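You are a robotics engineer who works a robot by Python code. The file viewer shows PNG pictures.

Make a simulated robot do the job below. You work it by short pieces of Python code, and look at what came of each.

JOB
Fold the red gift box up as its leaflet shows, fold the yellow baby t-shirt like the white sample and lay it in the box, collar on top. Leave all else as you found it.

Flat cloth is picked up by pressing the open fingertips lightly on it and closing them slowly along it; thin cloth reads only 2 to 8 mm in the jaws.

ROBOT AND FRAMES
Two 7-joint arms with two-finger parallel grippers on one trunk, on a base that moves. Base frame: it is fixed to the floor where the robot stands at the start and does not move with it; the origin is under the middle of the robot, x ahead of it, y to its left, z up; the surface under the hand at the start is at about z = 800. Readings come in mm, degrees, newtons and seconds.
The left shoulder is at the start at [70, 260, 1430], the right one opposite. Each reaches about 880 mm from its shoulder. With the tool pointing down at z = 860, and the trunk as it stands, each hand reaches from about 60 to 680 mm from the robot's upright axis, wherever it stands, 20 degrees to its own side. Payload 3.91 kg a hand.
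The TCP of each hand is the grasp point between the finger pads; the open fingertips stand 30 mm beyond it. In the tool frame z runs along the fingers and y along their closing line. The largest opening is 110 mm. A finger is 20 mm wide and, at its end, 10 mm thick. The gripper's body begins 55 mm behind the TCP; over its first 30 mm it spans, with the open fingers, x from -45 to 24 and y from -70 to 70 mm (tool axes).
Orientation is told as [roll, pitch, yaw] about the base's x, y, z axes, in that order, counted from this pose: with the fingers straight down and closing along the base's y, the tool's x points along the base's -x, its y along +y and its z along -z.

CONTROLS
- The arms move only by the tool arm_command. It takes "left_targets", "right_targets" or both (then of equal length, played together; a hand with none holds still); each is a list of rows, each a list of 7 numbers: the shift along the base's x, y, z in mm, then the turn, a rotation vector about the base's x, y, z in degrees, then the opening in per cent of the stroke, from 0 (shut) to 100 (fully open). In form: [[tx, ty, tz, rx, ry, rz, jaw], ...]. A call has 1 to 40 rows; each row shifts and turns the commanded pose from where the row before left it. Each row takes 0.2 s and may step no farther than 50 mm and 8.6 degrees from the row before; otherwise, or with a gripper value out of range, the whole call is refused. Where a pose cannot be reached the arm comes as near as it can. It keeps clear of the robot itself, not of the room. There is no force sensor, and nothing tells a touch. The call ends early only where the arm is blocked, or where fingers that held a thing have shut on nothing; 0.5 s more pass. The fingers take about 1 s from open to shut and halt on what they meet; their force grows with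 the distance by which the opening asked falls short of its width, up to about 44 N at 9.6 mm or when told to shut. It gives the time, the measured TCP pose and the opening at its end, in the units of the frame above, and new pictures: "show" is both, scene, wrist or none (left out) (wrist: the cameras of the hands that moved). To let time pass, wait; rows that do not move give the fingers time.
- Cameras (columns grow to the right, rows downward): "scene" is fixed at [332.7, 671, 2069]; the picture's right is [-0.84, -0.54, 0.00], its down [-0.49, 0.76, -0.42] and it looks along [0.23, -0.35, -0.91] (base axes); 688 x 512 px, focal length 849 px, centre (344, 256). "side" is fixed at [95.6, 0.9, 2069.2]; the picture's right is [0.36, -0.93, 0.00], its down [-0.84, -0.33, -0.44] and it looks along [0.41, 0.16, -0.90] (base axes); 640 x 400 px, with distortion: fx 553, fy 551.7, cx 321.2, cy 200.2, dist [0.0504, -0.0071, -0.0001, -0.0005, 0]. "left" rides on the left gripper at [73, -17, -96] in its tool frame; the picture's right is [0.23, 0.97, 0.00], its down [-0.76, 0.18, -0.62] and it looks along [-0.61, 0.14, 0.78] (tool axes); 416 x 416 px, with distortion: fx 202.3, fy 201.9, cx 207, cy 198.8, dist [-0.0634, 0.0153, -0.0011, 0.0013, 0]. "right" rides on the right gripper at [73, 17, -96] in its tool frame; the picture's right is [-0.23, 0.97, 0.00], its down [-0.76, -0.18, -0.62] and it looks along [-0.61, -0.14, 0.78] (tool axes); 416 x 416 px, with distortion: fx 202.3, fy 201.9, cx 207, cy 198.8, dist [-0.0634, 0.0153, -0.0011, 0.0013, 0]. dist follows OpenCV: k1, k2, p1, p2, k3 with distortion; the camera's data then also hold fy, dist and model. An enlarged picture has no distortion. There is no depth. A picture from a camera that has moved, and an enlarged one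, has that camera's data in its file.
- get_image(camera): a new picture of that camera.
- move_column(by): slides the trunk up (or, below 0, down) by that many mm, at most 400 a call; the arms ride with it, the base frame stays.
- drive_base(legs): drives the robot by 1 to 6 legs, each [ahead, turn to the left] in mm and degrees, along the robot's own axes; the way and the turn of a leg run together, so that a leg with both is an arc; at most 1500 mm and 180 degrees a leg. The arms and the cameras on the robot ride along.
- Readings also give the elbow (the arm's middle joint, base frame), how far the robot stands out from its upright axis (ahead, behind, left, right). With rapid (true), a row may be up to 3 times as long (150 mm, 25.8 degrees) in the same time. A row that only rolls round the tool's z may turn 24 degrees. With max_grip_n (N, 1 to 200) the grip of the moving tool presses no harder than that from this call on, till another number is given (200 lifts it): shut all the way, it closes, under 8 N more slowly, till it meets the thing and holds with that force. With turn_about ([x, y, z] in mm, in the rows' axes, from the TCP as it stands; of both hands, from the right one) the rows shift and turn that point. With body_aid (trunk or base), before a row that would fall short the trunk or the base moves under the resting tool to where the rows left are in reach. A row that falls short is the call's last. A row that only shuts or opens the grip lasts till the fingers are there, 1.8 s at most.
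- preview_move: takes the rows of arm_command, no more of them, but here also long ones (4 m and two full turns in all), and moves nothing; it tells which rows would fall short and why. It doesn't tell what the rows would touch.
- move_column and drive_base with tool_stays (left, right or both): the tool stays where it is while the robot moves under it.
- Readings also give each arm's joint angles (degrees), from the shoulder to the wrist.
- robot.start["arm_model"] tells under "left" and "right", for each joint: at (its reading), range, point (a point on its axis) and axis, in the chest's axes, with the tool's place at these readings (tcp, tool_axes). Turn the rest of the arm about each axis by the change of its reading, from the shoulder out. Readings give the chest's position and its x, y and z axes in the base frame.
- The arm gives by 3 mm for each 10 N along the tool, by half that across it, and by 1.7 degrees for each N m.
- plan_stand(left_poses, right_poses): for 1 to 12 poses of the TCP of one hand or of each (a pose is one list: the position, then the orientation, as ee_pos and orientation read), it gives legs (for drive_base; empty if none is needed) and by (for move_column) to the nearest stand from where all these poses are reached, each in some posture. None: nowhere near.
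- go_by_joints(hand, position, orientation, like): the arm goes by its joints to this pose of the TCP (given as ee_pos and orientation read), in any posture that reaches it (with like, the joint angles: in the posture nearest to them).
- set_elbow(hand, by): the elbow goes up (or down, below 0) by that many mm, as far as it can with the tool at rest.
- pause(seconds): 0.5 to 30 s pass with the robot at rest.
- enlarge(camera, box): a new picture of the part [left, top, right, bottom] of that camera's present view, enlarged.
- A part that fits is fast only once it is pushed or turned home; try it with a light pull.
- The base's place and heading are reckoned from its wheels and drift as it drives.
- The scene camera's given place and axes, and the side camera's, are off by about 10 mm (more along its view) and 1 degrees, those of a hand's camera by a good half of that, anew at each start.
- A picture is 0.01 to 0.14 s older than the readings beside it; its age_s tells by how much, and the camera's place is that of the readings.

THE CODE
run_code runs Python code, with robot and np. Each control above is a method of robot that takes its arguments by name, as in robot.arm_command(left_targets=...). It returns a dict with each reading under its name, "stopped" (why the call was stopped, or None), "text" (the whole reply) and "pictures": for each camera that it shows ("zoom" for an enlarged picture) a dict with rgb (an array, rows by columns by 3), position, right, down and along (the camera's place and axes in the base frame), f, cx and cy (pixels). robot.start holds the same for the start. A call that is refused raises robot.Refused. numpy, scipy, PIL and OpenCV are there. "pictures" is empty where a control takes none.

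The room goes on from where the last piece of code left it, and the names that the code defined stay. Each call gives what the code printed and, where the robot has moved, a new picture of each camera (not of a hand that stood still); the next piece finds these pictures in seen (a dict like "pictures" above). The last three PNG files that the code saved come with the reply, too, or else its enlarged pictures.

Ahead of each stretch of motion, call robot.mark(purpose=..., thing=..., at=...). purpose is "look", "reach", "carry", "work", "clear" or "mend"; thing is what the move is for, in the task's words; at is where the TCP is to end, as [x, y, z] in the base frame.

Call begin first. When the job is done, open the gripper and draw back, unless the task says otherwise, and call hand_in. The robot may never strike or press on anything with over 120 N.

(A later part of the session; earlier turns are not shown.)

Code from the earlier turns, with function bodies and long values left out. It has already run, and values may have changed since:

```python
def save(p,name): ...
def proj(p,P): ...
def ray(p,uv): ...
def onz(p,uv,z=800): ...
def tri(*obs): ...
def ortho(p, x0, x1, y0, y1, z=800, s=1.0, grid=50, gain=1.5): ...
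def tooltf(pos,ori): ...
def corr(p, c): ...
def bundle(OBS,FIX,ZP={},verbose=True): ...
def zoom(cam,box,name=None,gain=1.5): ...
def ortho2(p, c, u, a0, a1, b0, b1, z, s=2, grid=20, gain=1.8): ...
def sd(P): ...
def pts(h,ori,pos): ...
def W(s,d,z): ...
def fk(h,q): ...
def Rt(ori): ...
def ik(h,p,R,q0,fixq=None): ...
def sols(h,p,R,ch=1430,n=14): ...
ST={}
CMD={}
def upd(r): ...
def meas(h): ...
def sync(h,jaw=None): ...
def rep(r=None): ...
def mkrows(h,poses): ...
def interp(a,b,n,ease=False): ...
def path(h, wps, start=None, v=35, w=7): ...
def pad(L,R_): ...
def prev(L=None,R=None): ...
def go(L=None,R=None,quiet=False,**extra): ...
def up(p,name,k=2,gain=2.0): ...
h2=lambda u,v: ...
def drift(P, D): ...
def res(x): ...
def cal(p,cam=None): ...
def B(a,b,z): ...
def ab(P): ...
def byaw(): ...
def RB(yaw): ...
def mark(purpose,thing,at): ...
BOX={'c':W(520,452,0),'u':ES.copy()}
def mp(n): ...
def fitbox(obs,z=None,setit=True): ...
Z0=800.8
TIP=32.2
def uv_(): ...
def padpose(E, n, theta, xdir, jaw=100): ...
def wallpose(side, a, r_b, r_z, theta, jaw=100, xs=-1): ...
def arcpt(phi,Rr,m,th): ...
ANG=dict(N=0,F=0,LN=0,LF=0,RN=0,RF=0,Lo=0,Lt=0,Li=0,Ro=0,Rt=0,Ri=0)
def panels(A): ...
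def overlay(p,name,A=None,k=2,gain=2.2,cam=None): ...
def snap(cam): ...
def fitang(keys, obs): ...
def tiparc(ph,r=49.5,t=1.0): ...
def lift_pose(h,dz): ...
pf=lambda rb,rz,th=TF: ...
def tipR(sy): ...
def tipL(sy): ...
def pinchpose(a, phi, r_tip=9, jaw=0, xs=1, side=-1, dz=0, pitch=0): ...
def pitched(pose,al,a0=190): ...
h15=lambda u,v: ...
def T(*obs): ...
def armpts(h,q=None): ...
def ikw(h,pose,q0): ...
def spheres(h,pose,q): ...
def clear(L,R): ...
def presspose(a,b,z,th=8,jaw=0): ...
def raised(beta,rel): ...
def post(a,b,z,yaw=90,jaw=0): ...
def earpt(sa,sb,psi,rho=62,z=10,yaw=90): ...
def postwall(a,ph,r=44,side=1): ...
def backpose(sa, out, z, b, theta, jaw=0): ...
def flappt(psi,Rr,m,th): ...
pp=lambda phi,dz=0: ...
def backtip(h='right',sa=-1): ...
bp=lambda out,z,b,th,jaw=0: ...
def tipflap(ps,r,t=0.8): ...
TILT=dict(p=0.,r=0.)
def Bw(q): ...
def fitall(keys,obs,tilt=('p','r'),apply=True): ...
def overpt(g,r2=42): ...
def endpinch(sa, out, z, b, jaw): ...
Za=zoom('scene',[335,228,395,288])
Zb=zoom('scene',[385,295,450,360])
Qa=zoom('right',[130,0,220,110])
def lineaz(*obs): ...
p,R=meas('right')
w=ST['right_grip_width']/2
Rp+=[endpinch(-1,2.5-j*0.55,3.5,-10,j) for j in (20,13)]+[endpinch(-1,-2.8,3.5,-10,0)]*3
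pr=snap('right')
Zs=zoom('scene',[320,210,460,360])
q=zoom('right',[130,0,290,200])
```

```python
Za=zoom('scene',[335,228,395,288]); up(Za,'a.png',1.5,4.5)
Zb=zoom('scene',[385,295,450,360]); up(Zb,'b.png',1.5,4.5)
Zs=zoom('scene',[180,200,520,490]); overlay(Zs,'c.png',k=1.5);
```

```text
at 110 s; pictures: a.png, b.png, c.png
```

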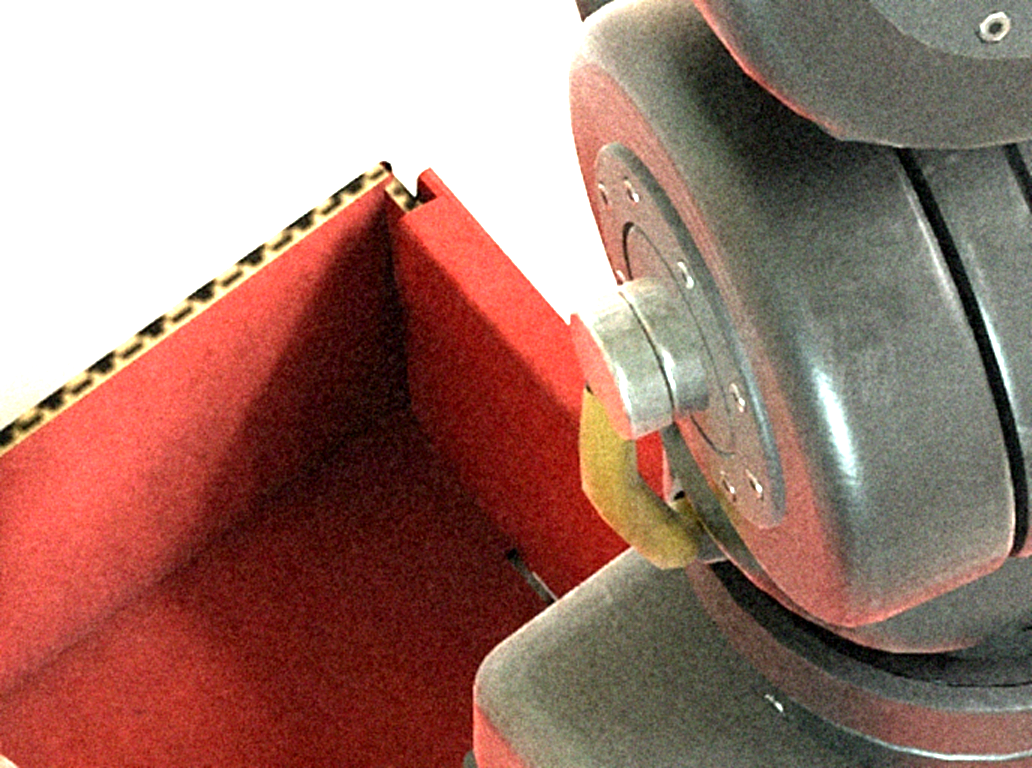

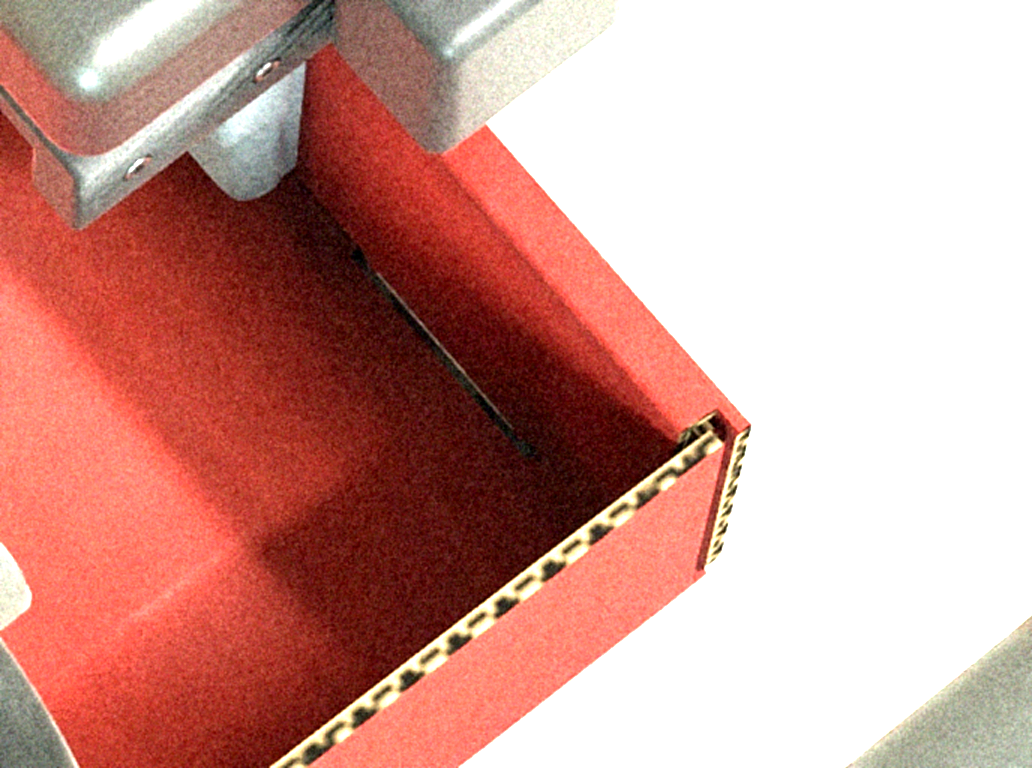

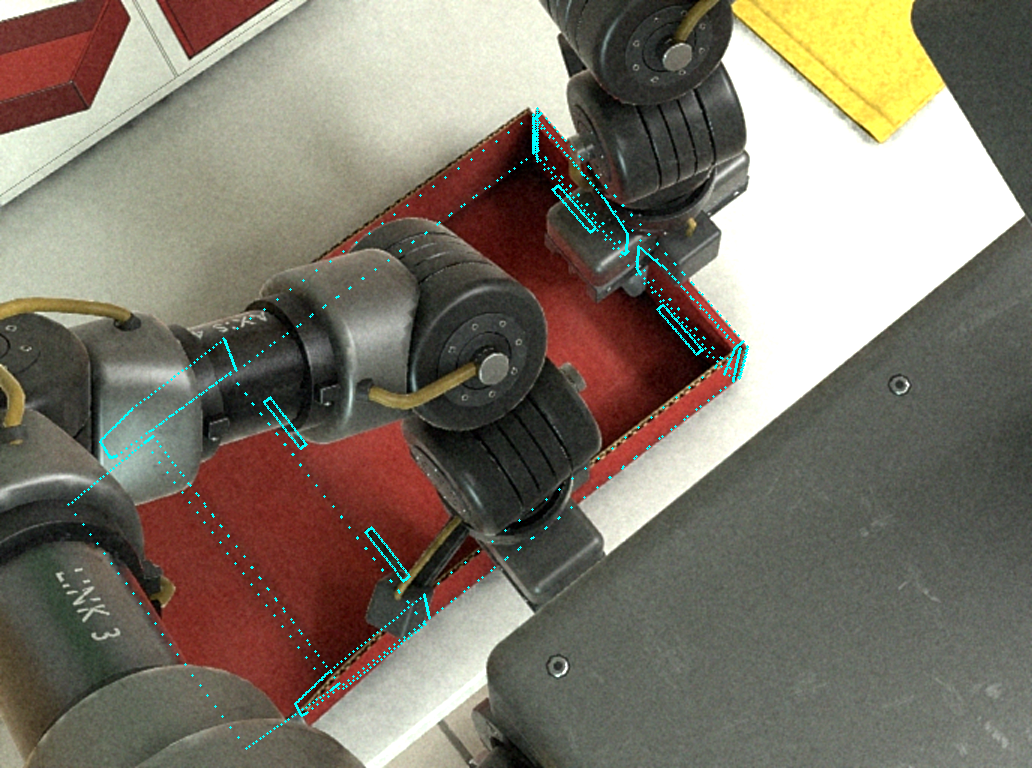

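```python
fitall(['F','N'],[(Zs,'F',2,h15(529,109)),(Zs,'N',2,h15(737,348)),(Zs,'Ro',1,h15(540,112)),(Zs,'Ro',2,h15(744,346)),(Zb,'s-1-1',None,h15(443,355)),(snap('left'),'s1-1',None,h2(587,211))],tilt=())
pL=lambda a,b,z,jaw=0: post(a,b,z,-90,jaw)
L=path('left',[(None,None,22,1),(*pL(56,-95,74,22),2),(*pL(120,-125,76,0),2),(*pL(168,-140,72,0),2),(None,None,0,1)])
L2_=path('left',[(*pL(168,-138,10),3)],start=L[-1])
Le=[earpt(1,-1,ps,yaw=-90) for ps in (-22,-8,8,26,46,66,86,106,124,136,143,143)]
Rp=path('right',[(CMD['right'][0]+[0,0,-3],None,None,1)])
if clear(L+L2_+Le,Rp)>15 and prev(L+L2_+Le,Rp):
    mark('reach','red gift box',L2_[-1][0]); r=go(L,Rp,max_grip_n=60)
    if ST['left_grip_width']<3: r=go(L2_,None)
pl=snap('left');overlay(pl,'a.png');Zs=zoom('scene',[180,200,520,490]); overlay(Zs,'c.png',k=1.5);
```

```text
s,d,yaw [ 4.943e+02  4.589e+02 -2.000e-01] {'p': 0, 'r': 0} {'F': np.float64(85.3), 'N': np.float64(92.4)}
[[-0.6, 0.6], [0.2, -0.2], [-1.9, -1.2], [1.9, 1.5], [0.8, -0.5], [1.8, -3.5]]
gap [46, 56, 71, 103, 136, 159, 182, 182, 177, 174, 172, 169, 169, 166, 159, 146, 129, 108, 87, 69, 58, 53, 53] end q [  59    4 -119   90  -58  -31   84] [  62   11 -123   87  -50  -25  -14]
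preview: every row is in reach
left sdz [663.2 321.  903.9] err(s,d,z) [ 0.4  1.4 -1.1] rot err [ 0.1 -0.   0.2] grip 0.0 q [61, 19, -122, 120, -67, -44, 99]
right sdz [380.5 449.7 839.3] err(s,d,z) [0.8 0.3 5.8] rot err [-0.1  0.3 -0.2] grip 8.4 q [64, 11, -124, 88, -50, -24, -12]
left sdz [663.6 323.5 841.6] err(s,d,z) [ 0.8  1.9 -1.4] rot err [ 0.1 -0.   0.2] grip 0.0 q [54, 20, -123, 108, -54, -45, 82]
right sdz [380.5 449.7 839.3] err(s,d,z) [0.8 0.3 5.8] rot err [-0.1  0.3 -0.2] grip 8.4 q [64, 11, -124, 88, -50, -24, -12]
at 113 s; pictures: scene, left, side, a.png, c.png
```

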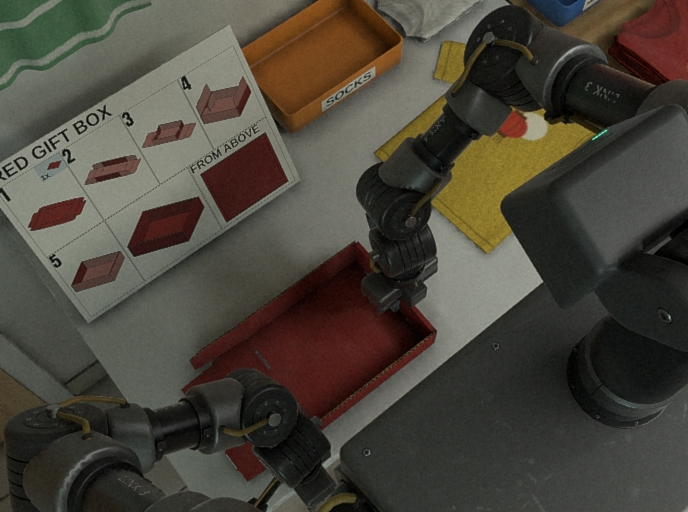

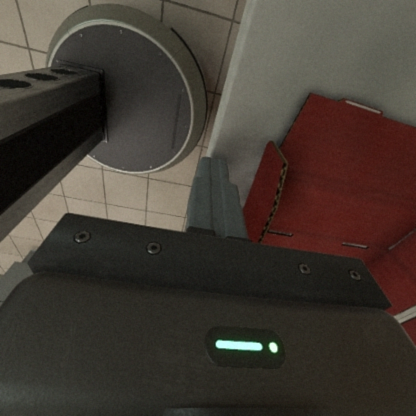

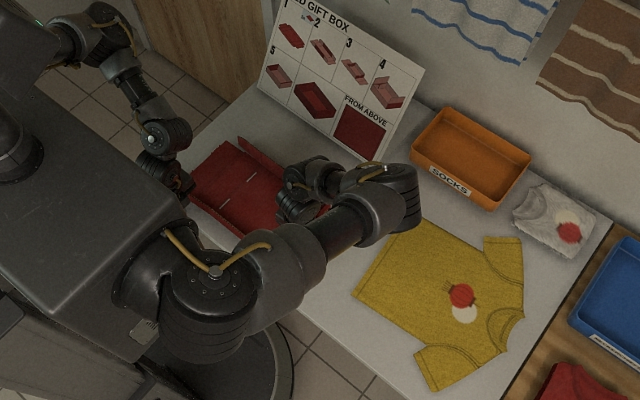

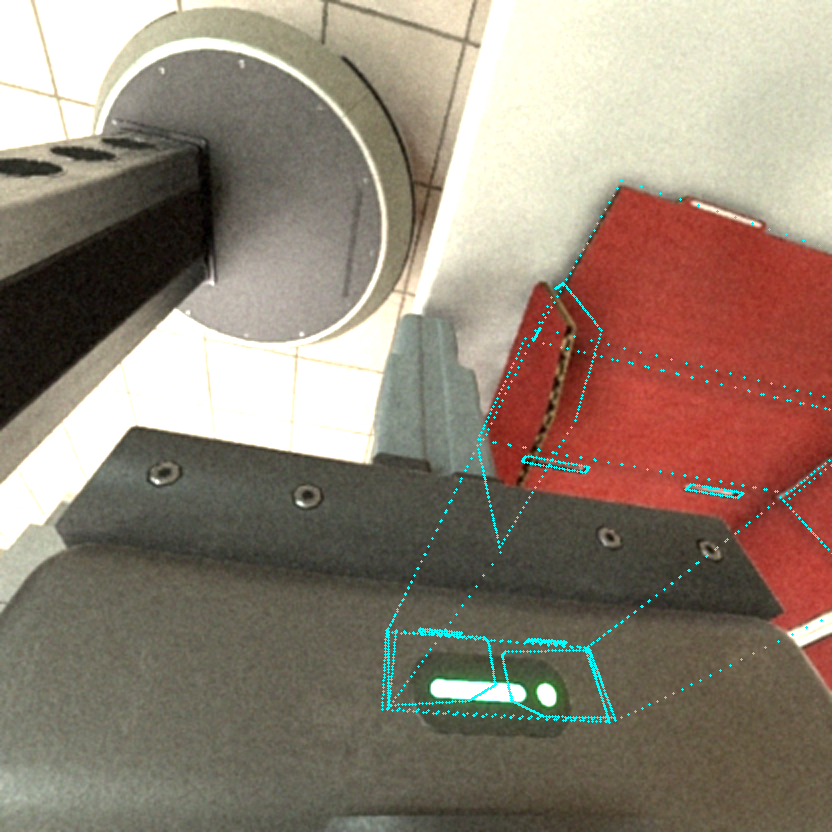

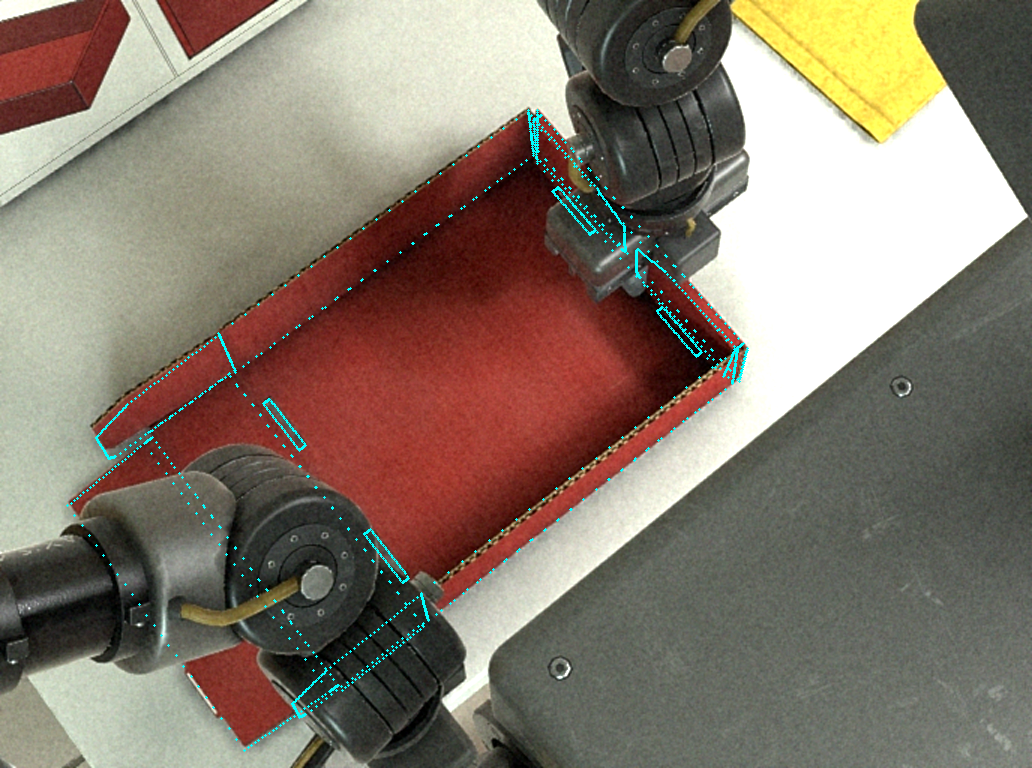

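```python
mark('work','red gift box',Le[-1][0]); r=go(Le[:5],None)
ANG.update(N=90,LN=62); pl=snap('left');overlay(pl,'a.png');Zs=zoom('scene',[180,200,520,490]); overlay(Zs,'c.png',k=1.5);
```

```text
left sdz [649.8 407.4 842.2] err(s,d,z) [-0.2  1.2 -0.8] rot err [0.1 0.1 0.3] grip 0.0 q [59, 18, -119, 97, -53, -33, 74]
right sdz [380.5 449.7 839.3] err(s,d,z) [0.9 0.4 5.8] rot err [-0.   0.2 -0.2] grip 8.4 q [64, 11, -124, 88, -50, -24, -12]
at 115 s; pictures: scene, left, side, a.png, c.png
```

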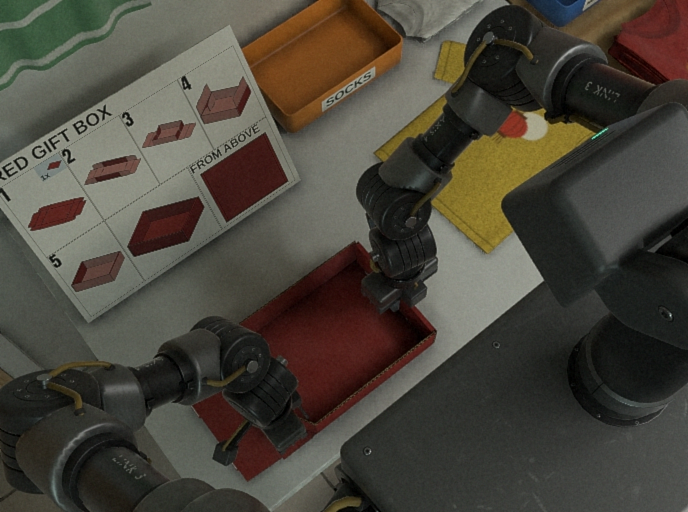

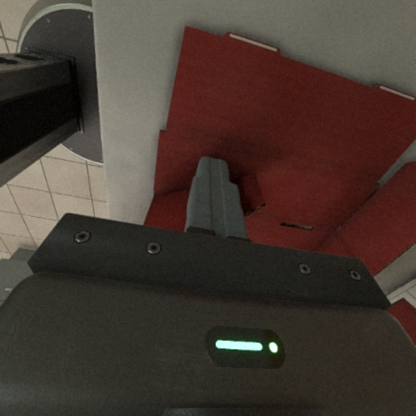

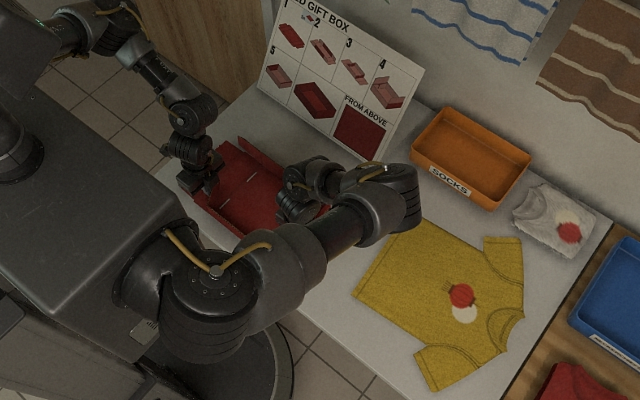

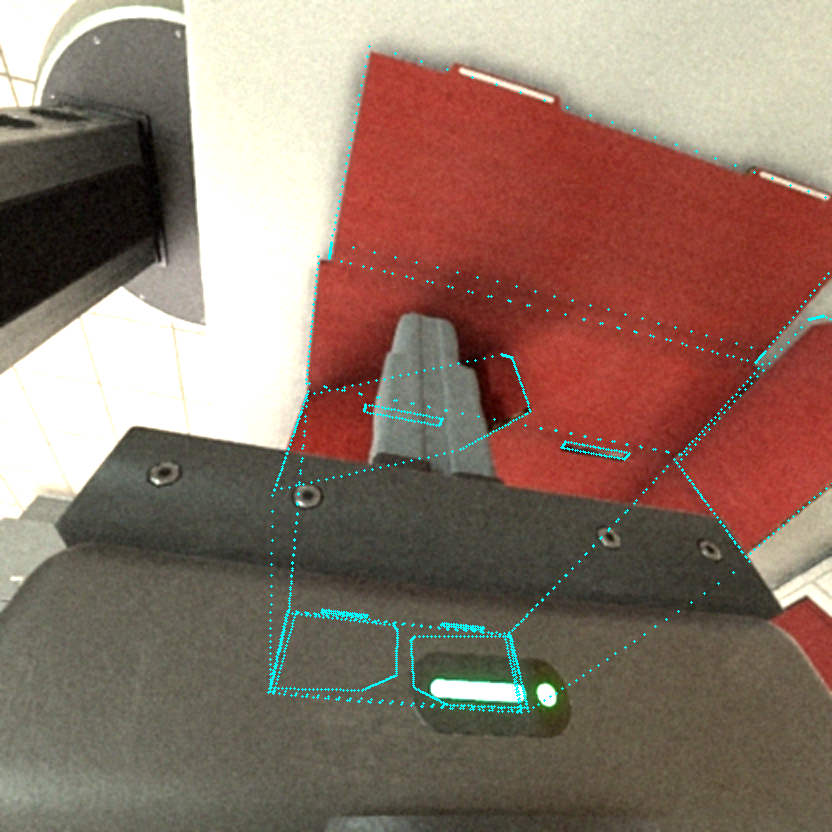

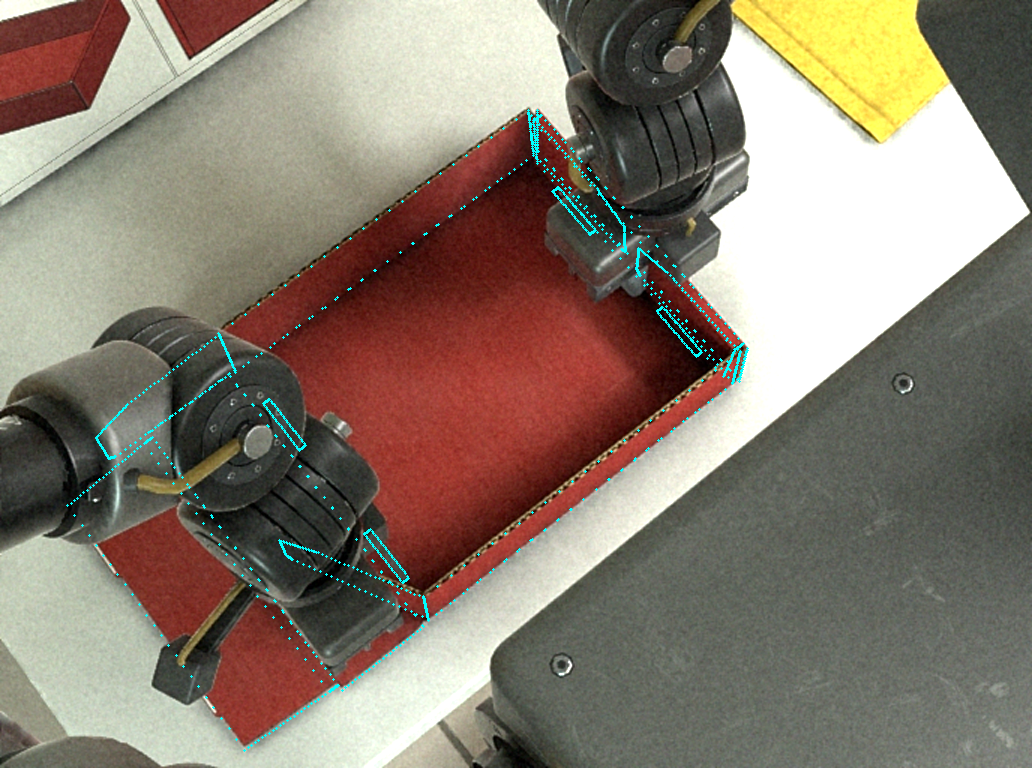

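```python
Lr=[earpt(1,-1,ps,z=z,yaw=-90) for ps,z in ((128,10),(104,10),(80,12),(58,22))]
Ln=path('left',[(*pL(163,-10,52),2),(*pL(170,60,74),2),(*pL(168,126,72),2),(*pL(168,134,45),1),(*pL(168,130,10),2)],start=Lr[-1])
Fe=[earpt(1,1,ps,yaw=-90) for ps in (-18,-6,8,26,46,66,86,106,124,136,143,143)]
if clear(Le[5:]+Lr+Ln+Fe,None)>15 and prev(Le[5:]+Lr+Ln+Fe):
    mark('work','red gift box',Le[-1][0]); r=go(Le[5:],None)
    mark('reach','red gift box',Ln[-1][0]); r=go(Lr+Ln,None)
ANG.update(LN=87); pl=snap('left');overlay(pl,'a.png');Zs=zoom('scene',[180,200,520,490]); overlay(Zs,'c.png',k=1.5);
```

```text
gap [129, 108, 87, 69, 58, 53, 53, 65, 89, 115, 137, 147, 159, 165, 175, 181, 191, 189, 185, 183, 181, 179, 174, 164, 149, 129, 108, 87, 71, 63, 60, 60] end q [  64    1 -119   68  -53  -14   68] [  63   11 -124   87  -49  -25  -14]
preview: every row is in reach
left sdz [557.4 399.6 842.6] err(s,d,z) [-0.   1.1 -0.4] rot err [ 0.1 -0.1  0.3] grip 0.0 q [57, 5, -117, 89, -60, -32, 83]
right sdz [380.5 449.7 839.3] err(s,d,z) [0.9 0.4 5.8] rot err [-0.1  0.3 -0.2] grip 8.4 q [64, 11, -124, 88, -50, -24, -12]
left sdz [661.9 591.1 842. ] err(s,d,z) [ 0.1  1.6 -1. ] rot err [0.1 0.1 0.2] grip 0.0 q [65, 10, -116, 59, -51, -7, 51]
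right sdz [380.6 449.7 839.2] err(s,d,z) [1.  0.4 5.7] rot err [-0.1  0.3 -0.2] grip 8.4 q [64, 11, -124, 88, -50, -24, -12]
at 120 s; pictures: scene, left, side, a.png, c.png
```

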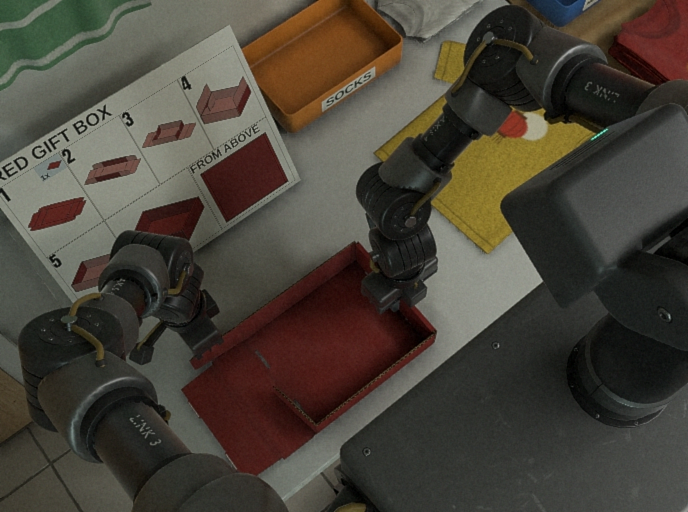

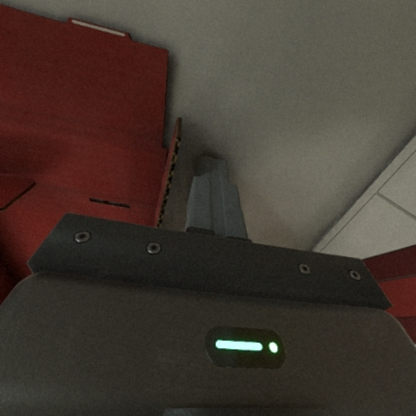

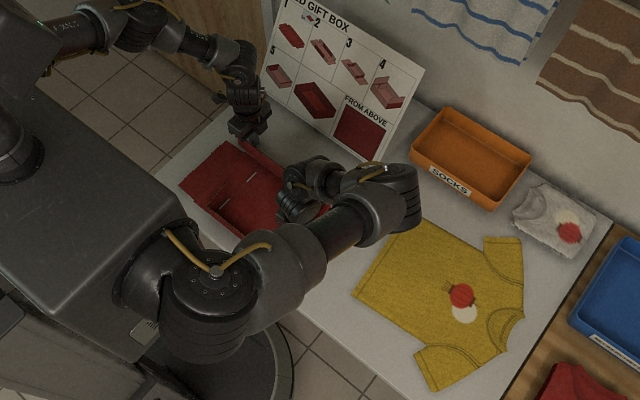

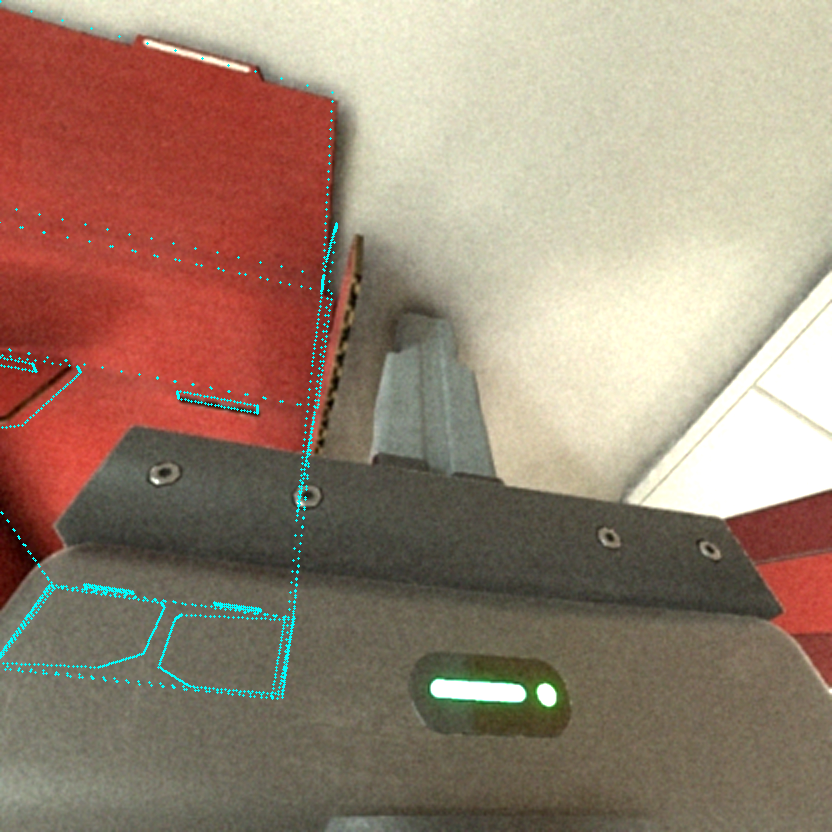

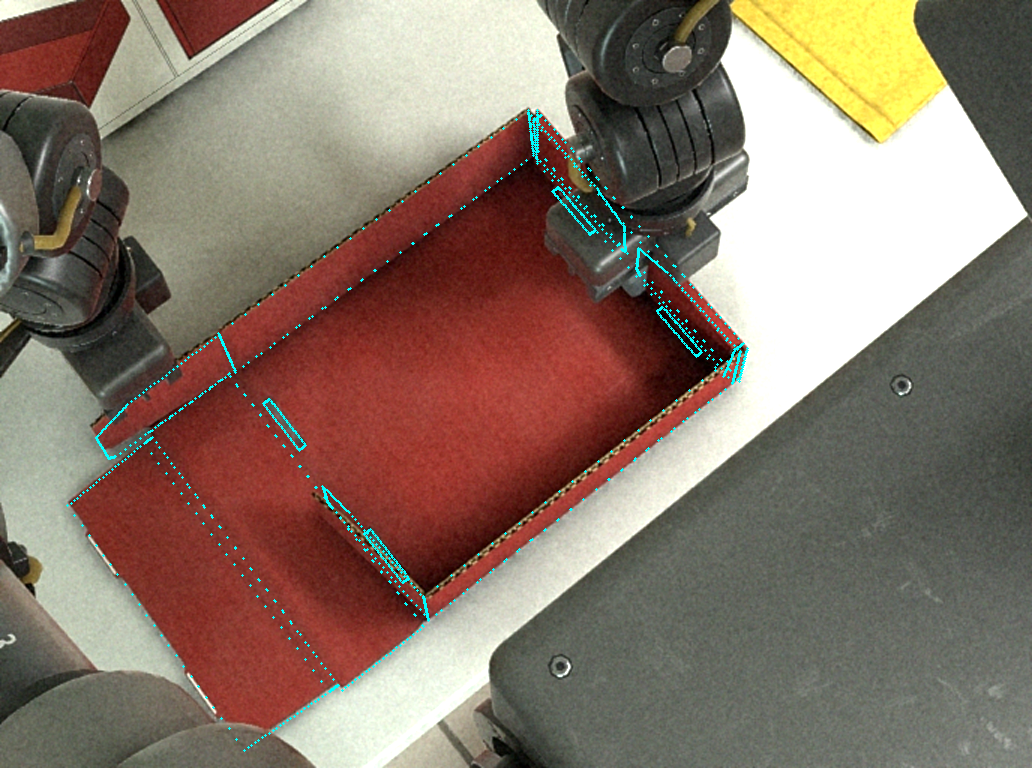

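```python
Fr=[earpt(1,1,ps,z=z,yaw=-90) for ps,z in ((128,10),(104,10),(80,12),(58,22))]
bl=lambda out,z,b,th,jaw=0: backpose(1,out,z,b,th,jaw)
Lp=path('left',[(*pL(180,25,55),2)],start=Fr[-1])
Lp+=path('left',[(*bl(134,48,-5,30),12)],start=Lp[-1])
HOLD=[x.copy() if hasattr(x,'copy') else x for x in CMD['right']]
def rtilt(al,dz=0):
    q=pitched([HOLD[0]+[0,0,dz],HOLD[1],0],-al,a0=-118); return q
Lq=path('left',[(*bl(126,14.5,-5,30),3)],start=Lp[-1])
Rq=[rtilt(a,dz) for a,dz in ((1.5,3),(3.2,4),(4.6,4))]
test=[bl(*flappt(ps,117,13,30),-5,30) for ps in (12,30,45,60)]+[bl(2,100,-5,15,40),bl(-45,59,-5,0,40),bl(-50,5,-5,0,40)]
if clear(Fe+Fr+Lp,None)>15 and clear(test,None)>15 and prev(Fe+Fr+Lp+Lq+test):
    mark('work','red gift box',Fe[-1][0]); r=go(Fe,None)
    mark('reach','red gift box',Lq[-1][0]); r=go(Fr+Lp+Lq,[CMD['right']]*(len(Fr+Lp)-2)+Rq)
ANG.update(LN=84,LF=84); TILT['p']=-4.5; pl=snap('left');overlay(pl,'a.png');Zs=zoom('scene',[150,200,500,500]); overlay(Zs,'c.png',k=1.5);Ys=zoom('side',[160,110,340,250]); overlay(Ys,'b.png',k=1.5);
```

```text
gap [181, 179, 174, 164, 149, 129, 108, 87, 71, 63, 60, 60, 68, 89, 115, 138, 157, 176, 189, 197, 202, 208, 215, 222, 230, 239, 249, 259, 270, 282] end q [  59   49 -116   93  -22    2  -55] [  63   11 -124   87  -49  -25  -14]
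gap [253, 244, 230, 205, 151, 77, 61] end q [  60   10 -116   84  -55  -26  -18] [  63   11 -124   87  -49  -25  -14]
preview: every row is in reach
left sdz [556.6 521.5 842.4] err(s,d,z) [-0.3  1.6 -0.6] rot err [ 0.1 -0.   0.3] grip 0.0 q [62, 2, -115, 67, -56, -16, 66]
right sdz [380.7 449.7 839.2] err(s,d,z) [1.  0.4 5.7] rot err [-0.   0.3 -0.1] grip 8.4 q [64, 11, -124, 88, -50, -24, -12]
left sdz [761.3 455.7 836.7] err(s,d,z) [-0.2  0.7 -1.5] rot err [ 0.  -0.   0.4] grip 0.0 q [58, 44, -122, 87, -15, 4, -53]
right sdz [376.4 450.  839.4] err(s,d,z) [-0.2  0.6  1.8] rot err [-0.2  0.7 -0.1] grip 8.4 q [64, 14, -124, 90, -45, -24, -17]
at 127 s; pictures: scene, right, left, side, a.png, c.png, b.png
```

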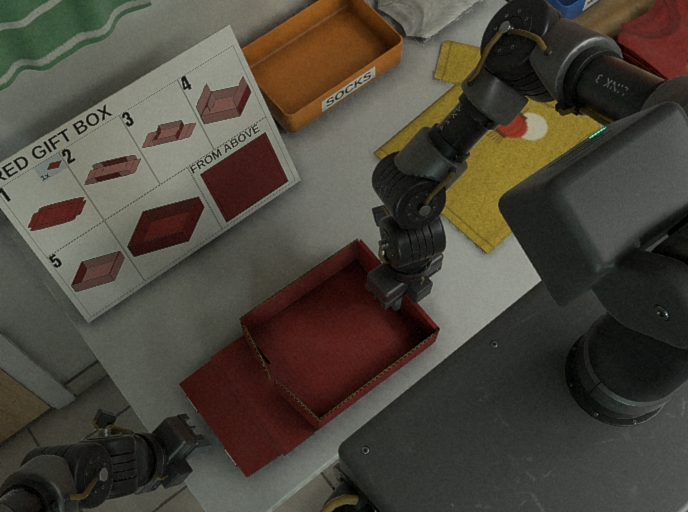

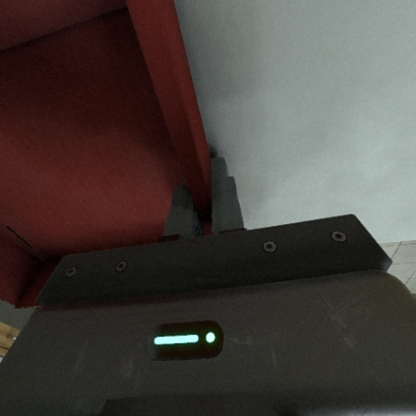

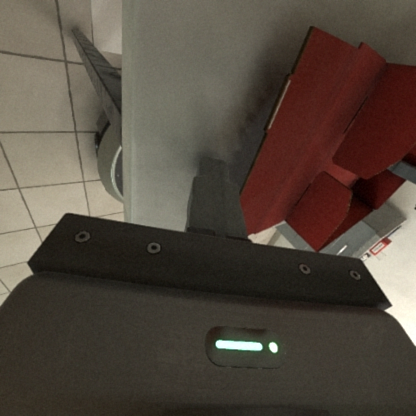

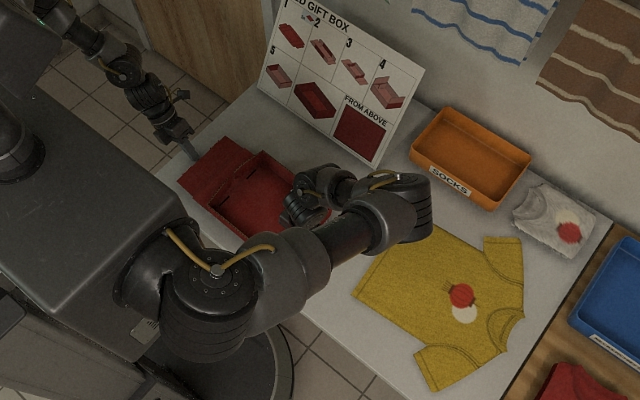

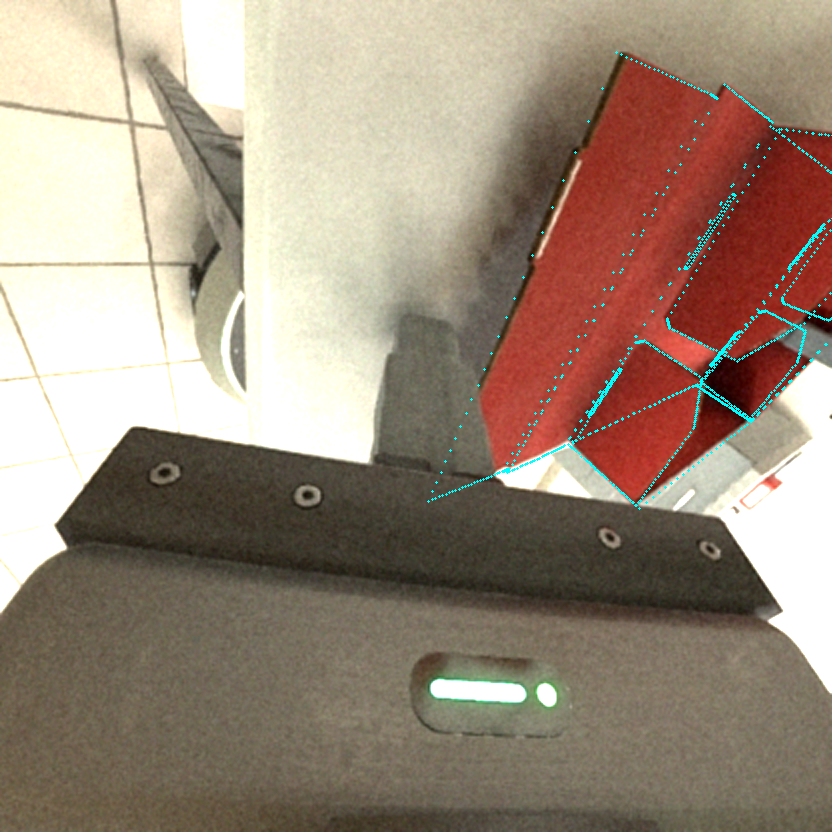

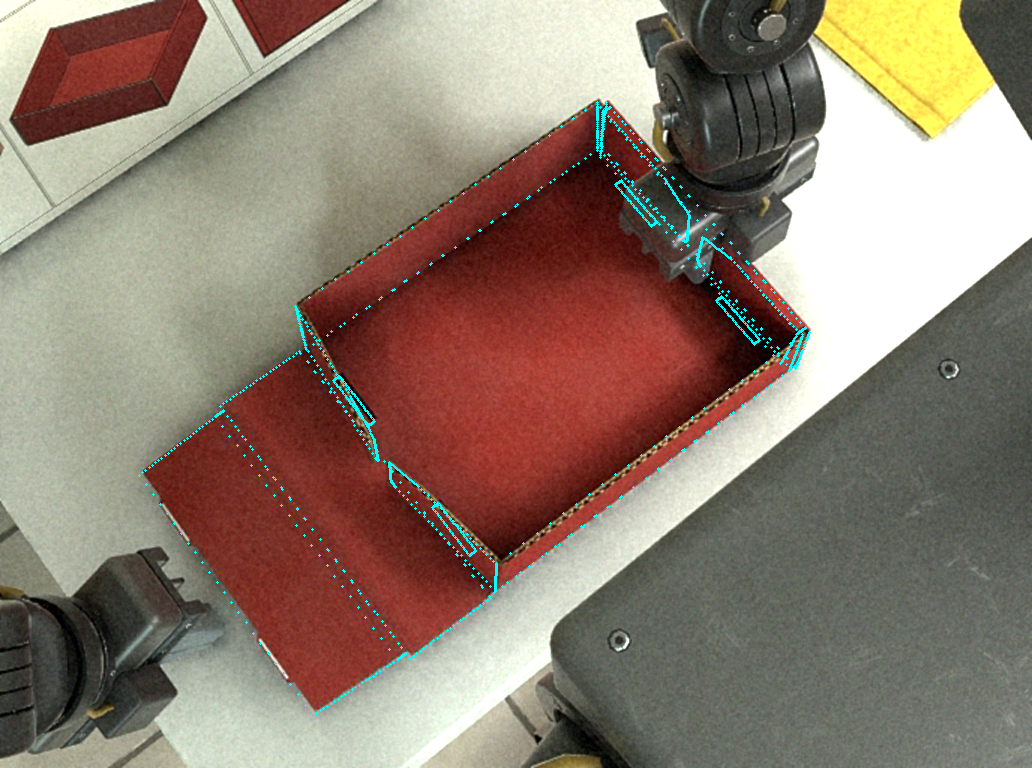

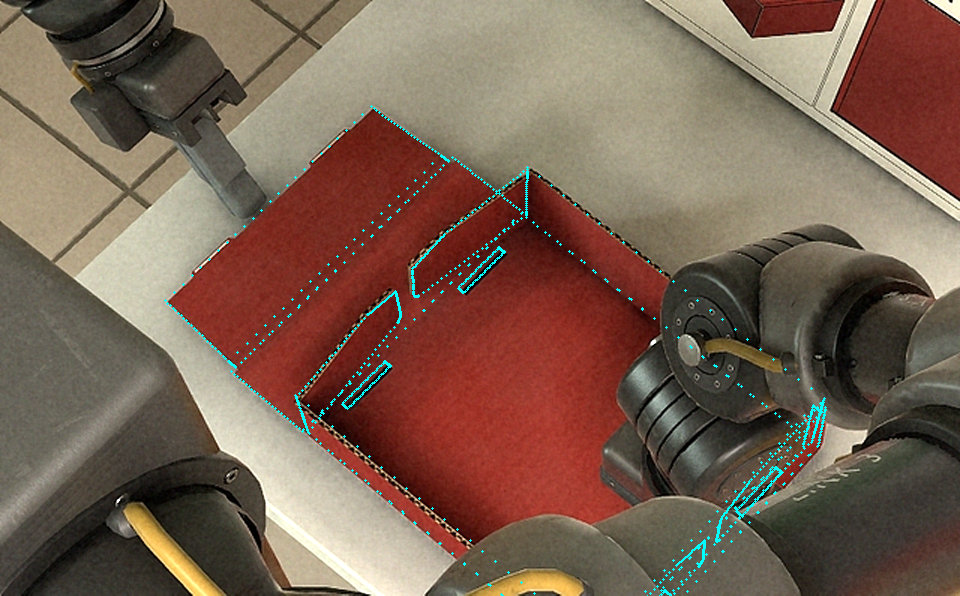

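```python
Lp=[bl(114,16,-5,30),bl(108.5,16,-5,30)]; Rq=[CMD['right']]*2
for al,ps,dz in ((3.0,14.5,4),(1.4,16.5,3),(-0.3,20,2),(-1.0,27,2),(-1.3,36,2),(-1.3,46,2)):
    Rq.append(rtilt(al,dz)); q=flappt(ps,116.3,13,30); Lp.append(bl(q[0],q[1]+1.3,-5,30))
if prev(Lp,Rq):
    mark('work','red gift box',Lp[-1][0]); r=go(Lp,Rq)
ANG.update(Lo=45); TILT['p']=0; print(backtip('left',1))
pl=snap('left');overlay(pl,'a.png');Zs=zoom('scene',[150,200,500,500]); overlay(Zs,'c.png',k=1.5);Ys=zoom('side',[160,110,340,250]); overlay(Ys,'b.png',k=1.5);
```

```text
preview: every row is in reach
left sdz [711.7 455.2 894.7] err(s,d,z) [ 0.5  0.4 -1.4] rot err [ 0.1 -0.   0.3] grip 0.0 q [64, 44, -121, 100, -20, -5, -46]
right sdz [380.4 449.6 839.1] err(s,d,z) [-0.1  0.3  3.7] rot err [ 0.8  0.5 -0.3] grip 8.4 q [64, 10, -124, 88, -51, -24, -12]
[192.6  -4.5  71. ]
at 130 s; pictures: scene, right, left, side, a.png, c.png, b.png
```

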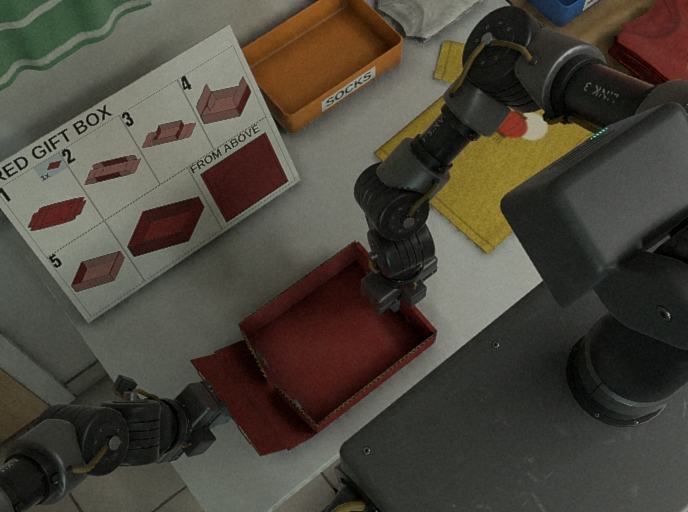

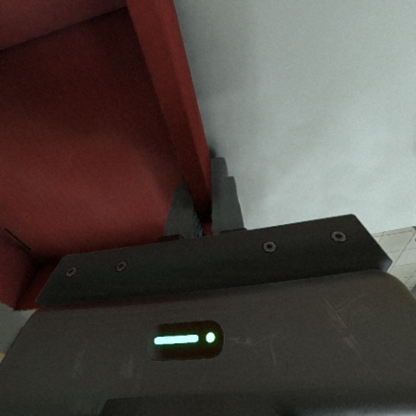

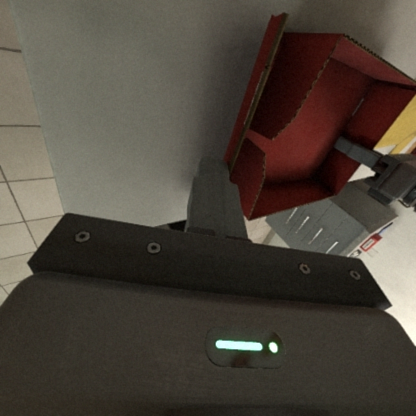

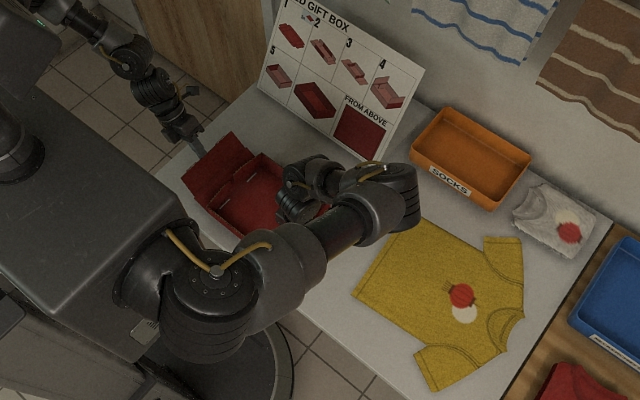

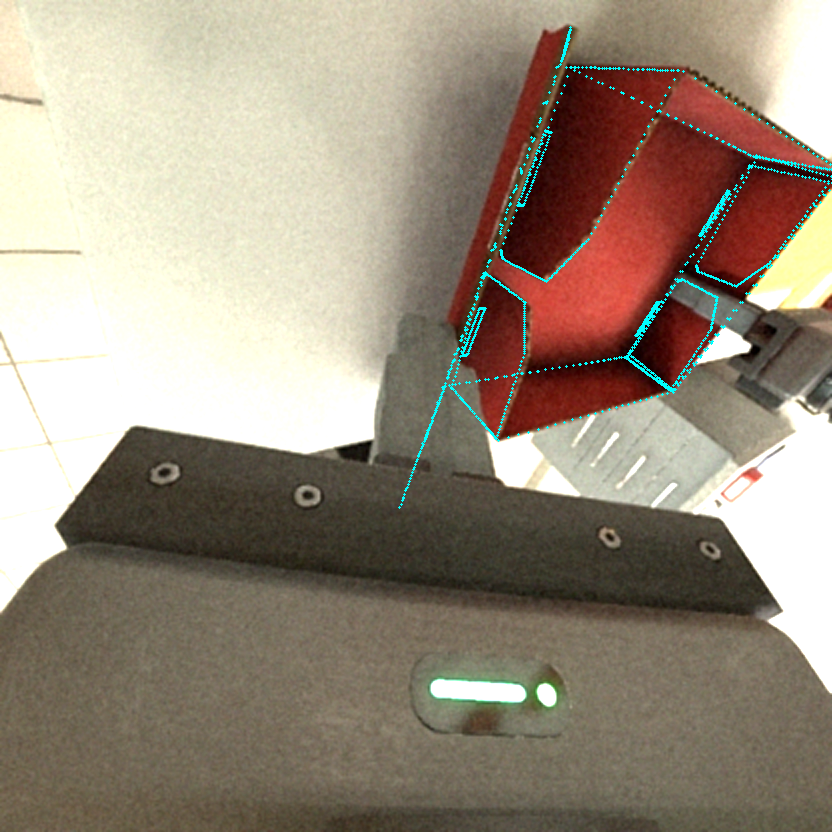

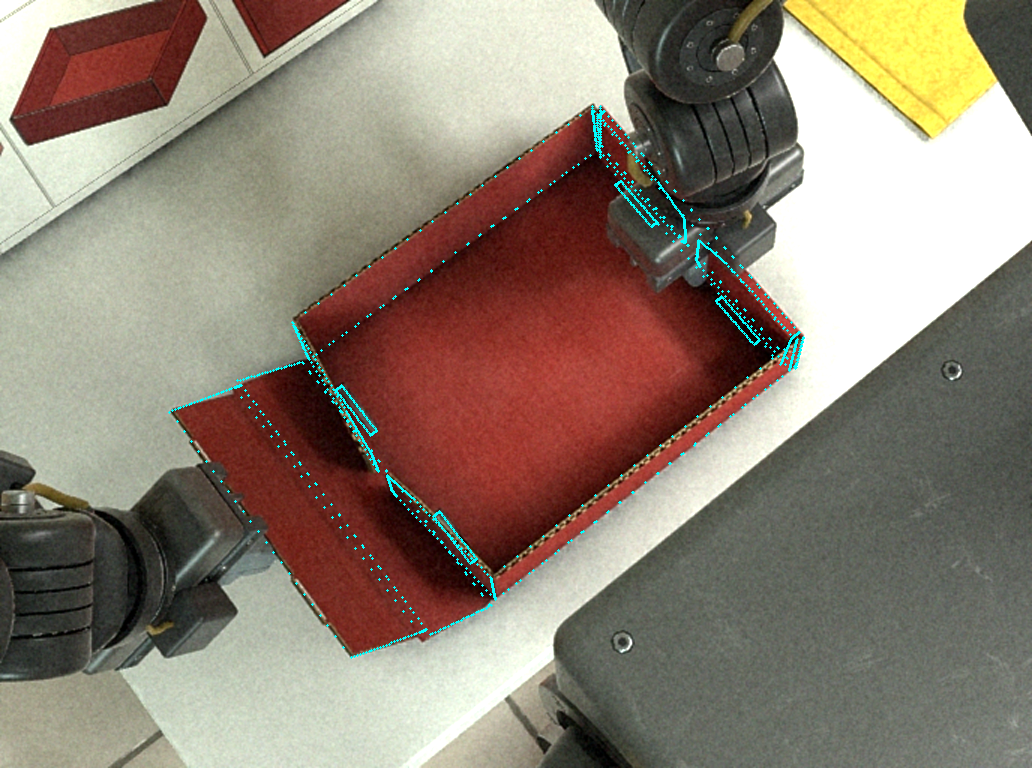

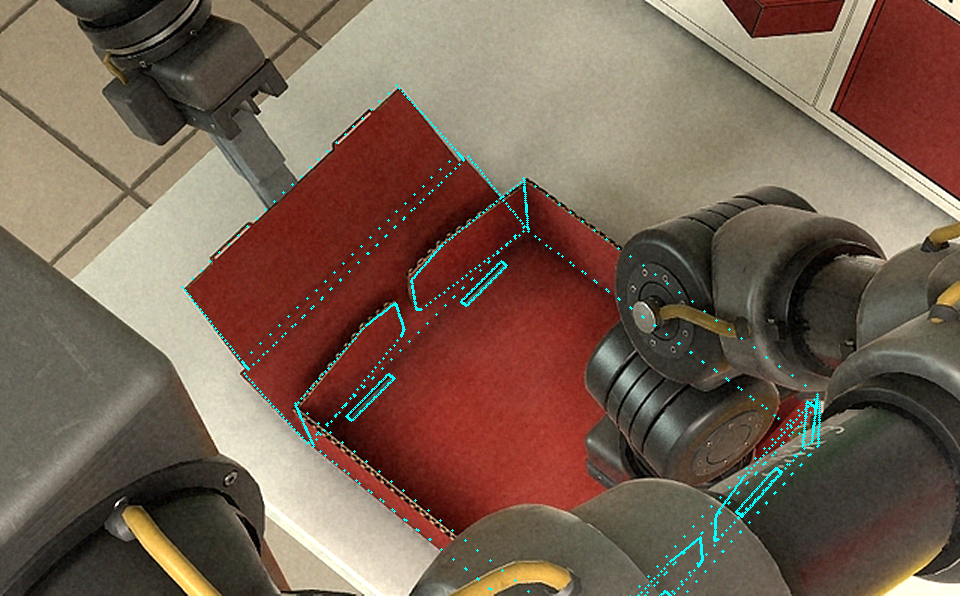

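```python
def BL(q,b,th,j): return bl(q[0],q[1]+1.3,b,th,j)
Lp=[BL(flappt(55,117,14,30),-5,30,5),BL(tipflap(63,103),-5,29,14),BL(tipflap(71,102),-5,26,23),BL(tipflap(77,101),-5,23,32),BL(tipflap(82,100),-5,20,40),BL(tipflap(87,100),-5,17,40),BL(tipflap(90,100),-5,15,40)]
Lp+=[BL(overpt(g),-5,th,40) for g,th in ((6,14),(16,13),(28,11),(41,9))]
if clear(Lp,None)>15 and prev(Lp):
    mark('work','red gift box',Lp[-1][0]); r=go(Lp,None)
ANG.update(Lo=90,Lt=25,Li=16,LN=90,LF=90); print(backtip('left',1))
pl=snap('left');overlay(pl,'a.png');Zs=zoom('scene',[150,200,500,500]); overlay(Zs,'c.png',k=1.5);Ys=zoom('side',[190,130,310,230]); up(Ys,'b.png',1.5,3)
```

```text
gap [211, 197, 183, 172, 162, 153, 148, 140, 133, 124, 114] end q [  72   20 -121  105  -47  -23  -13] [  63   10 -124   87  -51  -25  -12]
preview: every row is in reach
left sdz [618.5 455.1 919.6] err(s,d,z) [ 0.9  0.7 -0.5] rot err [ 0.2 -0.1  0.3] grip 43.8 q [72, 20, -120, 104, -49, -24, -13]
right sdz [380.7 449.4 839.1] err(s,d,z) [0.2 0.  3.7] rot err [ 0.8  0.6 -0.2] grip 8.4 q [64, 10, -124, 88, -51, -24, -12]
[87.7 -4.1 91.9]
at 132 s; pictures: scene, left, side, a.png, c.png, b.png
```

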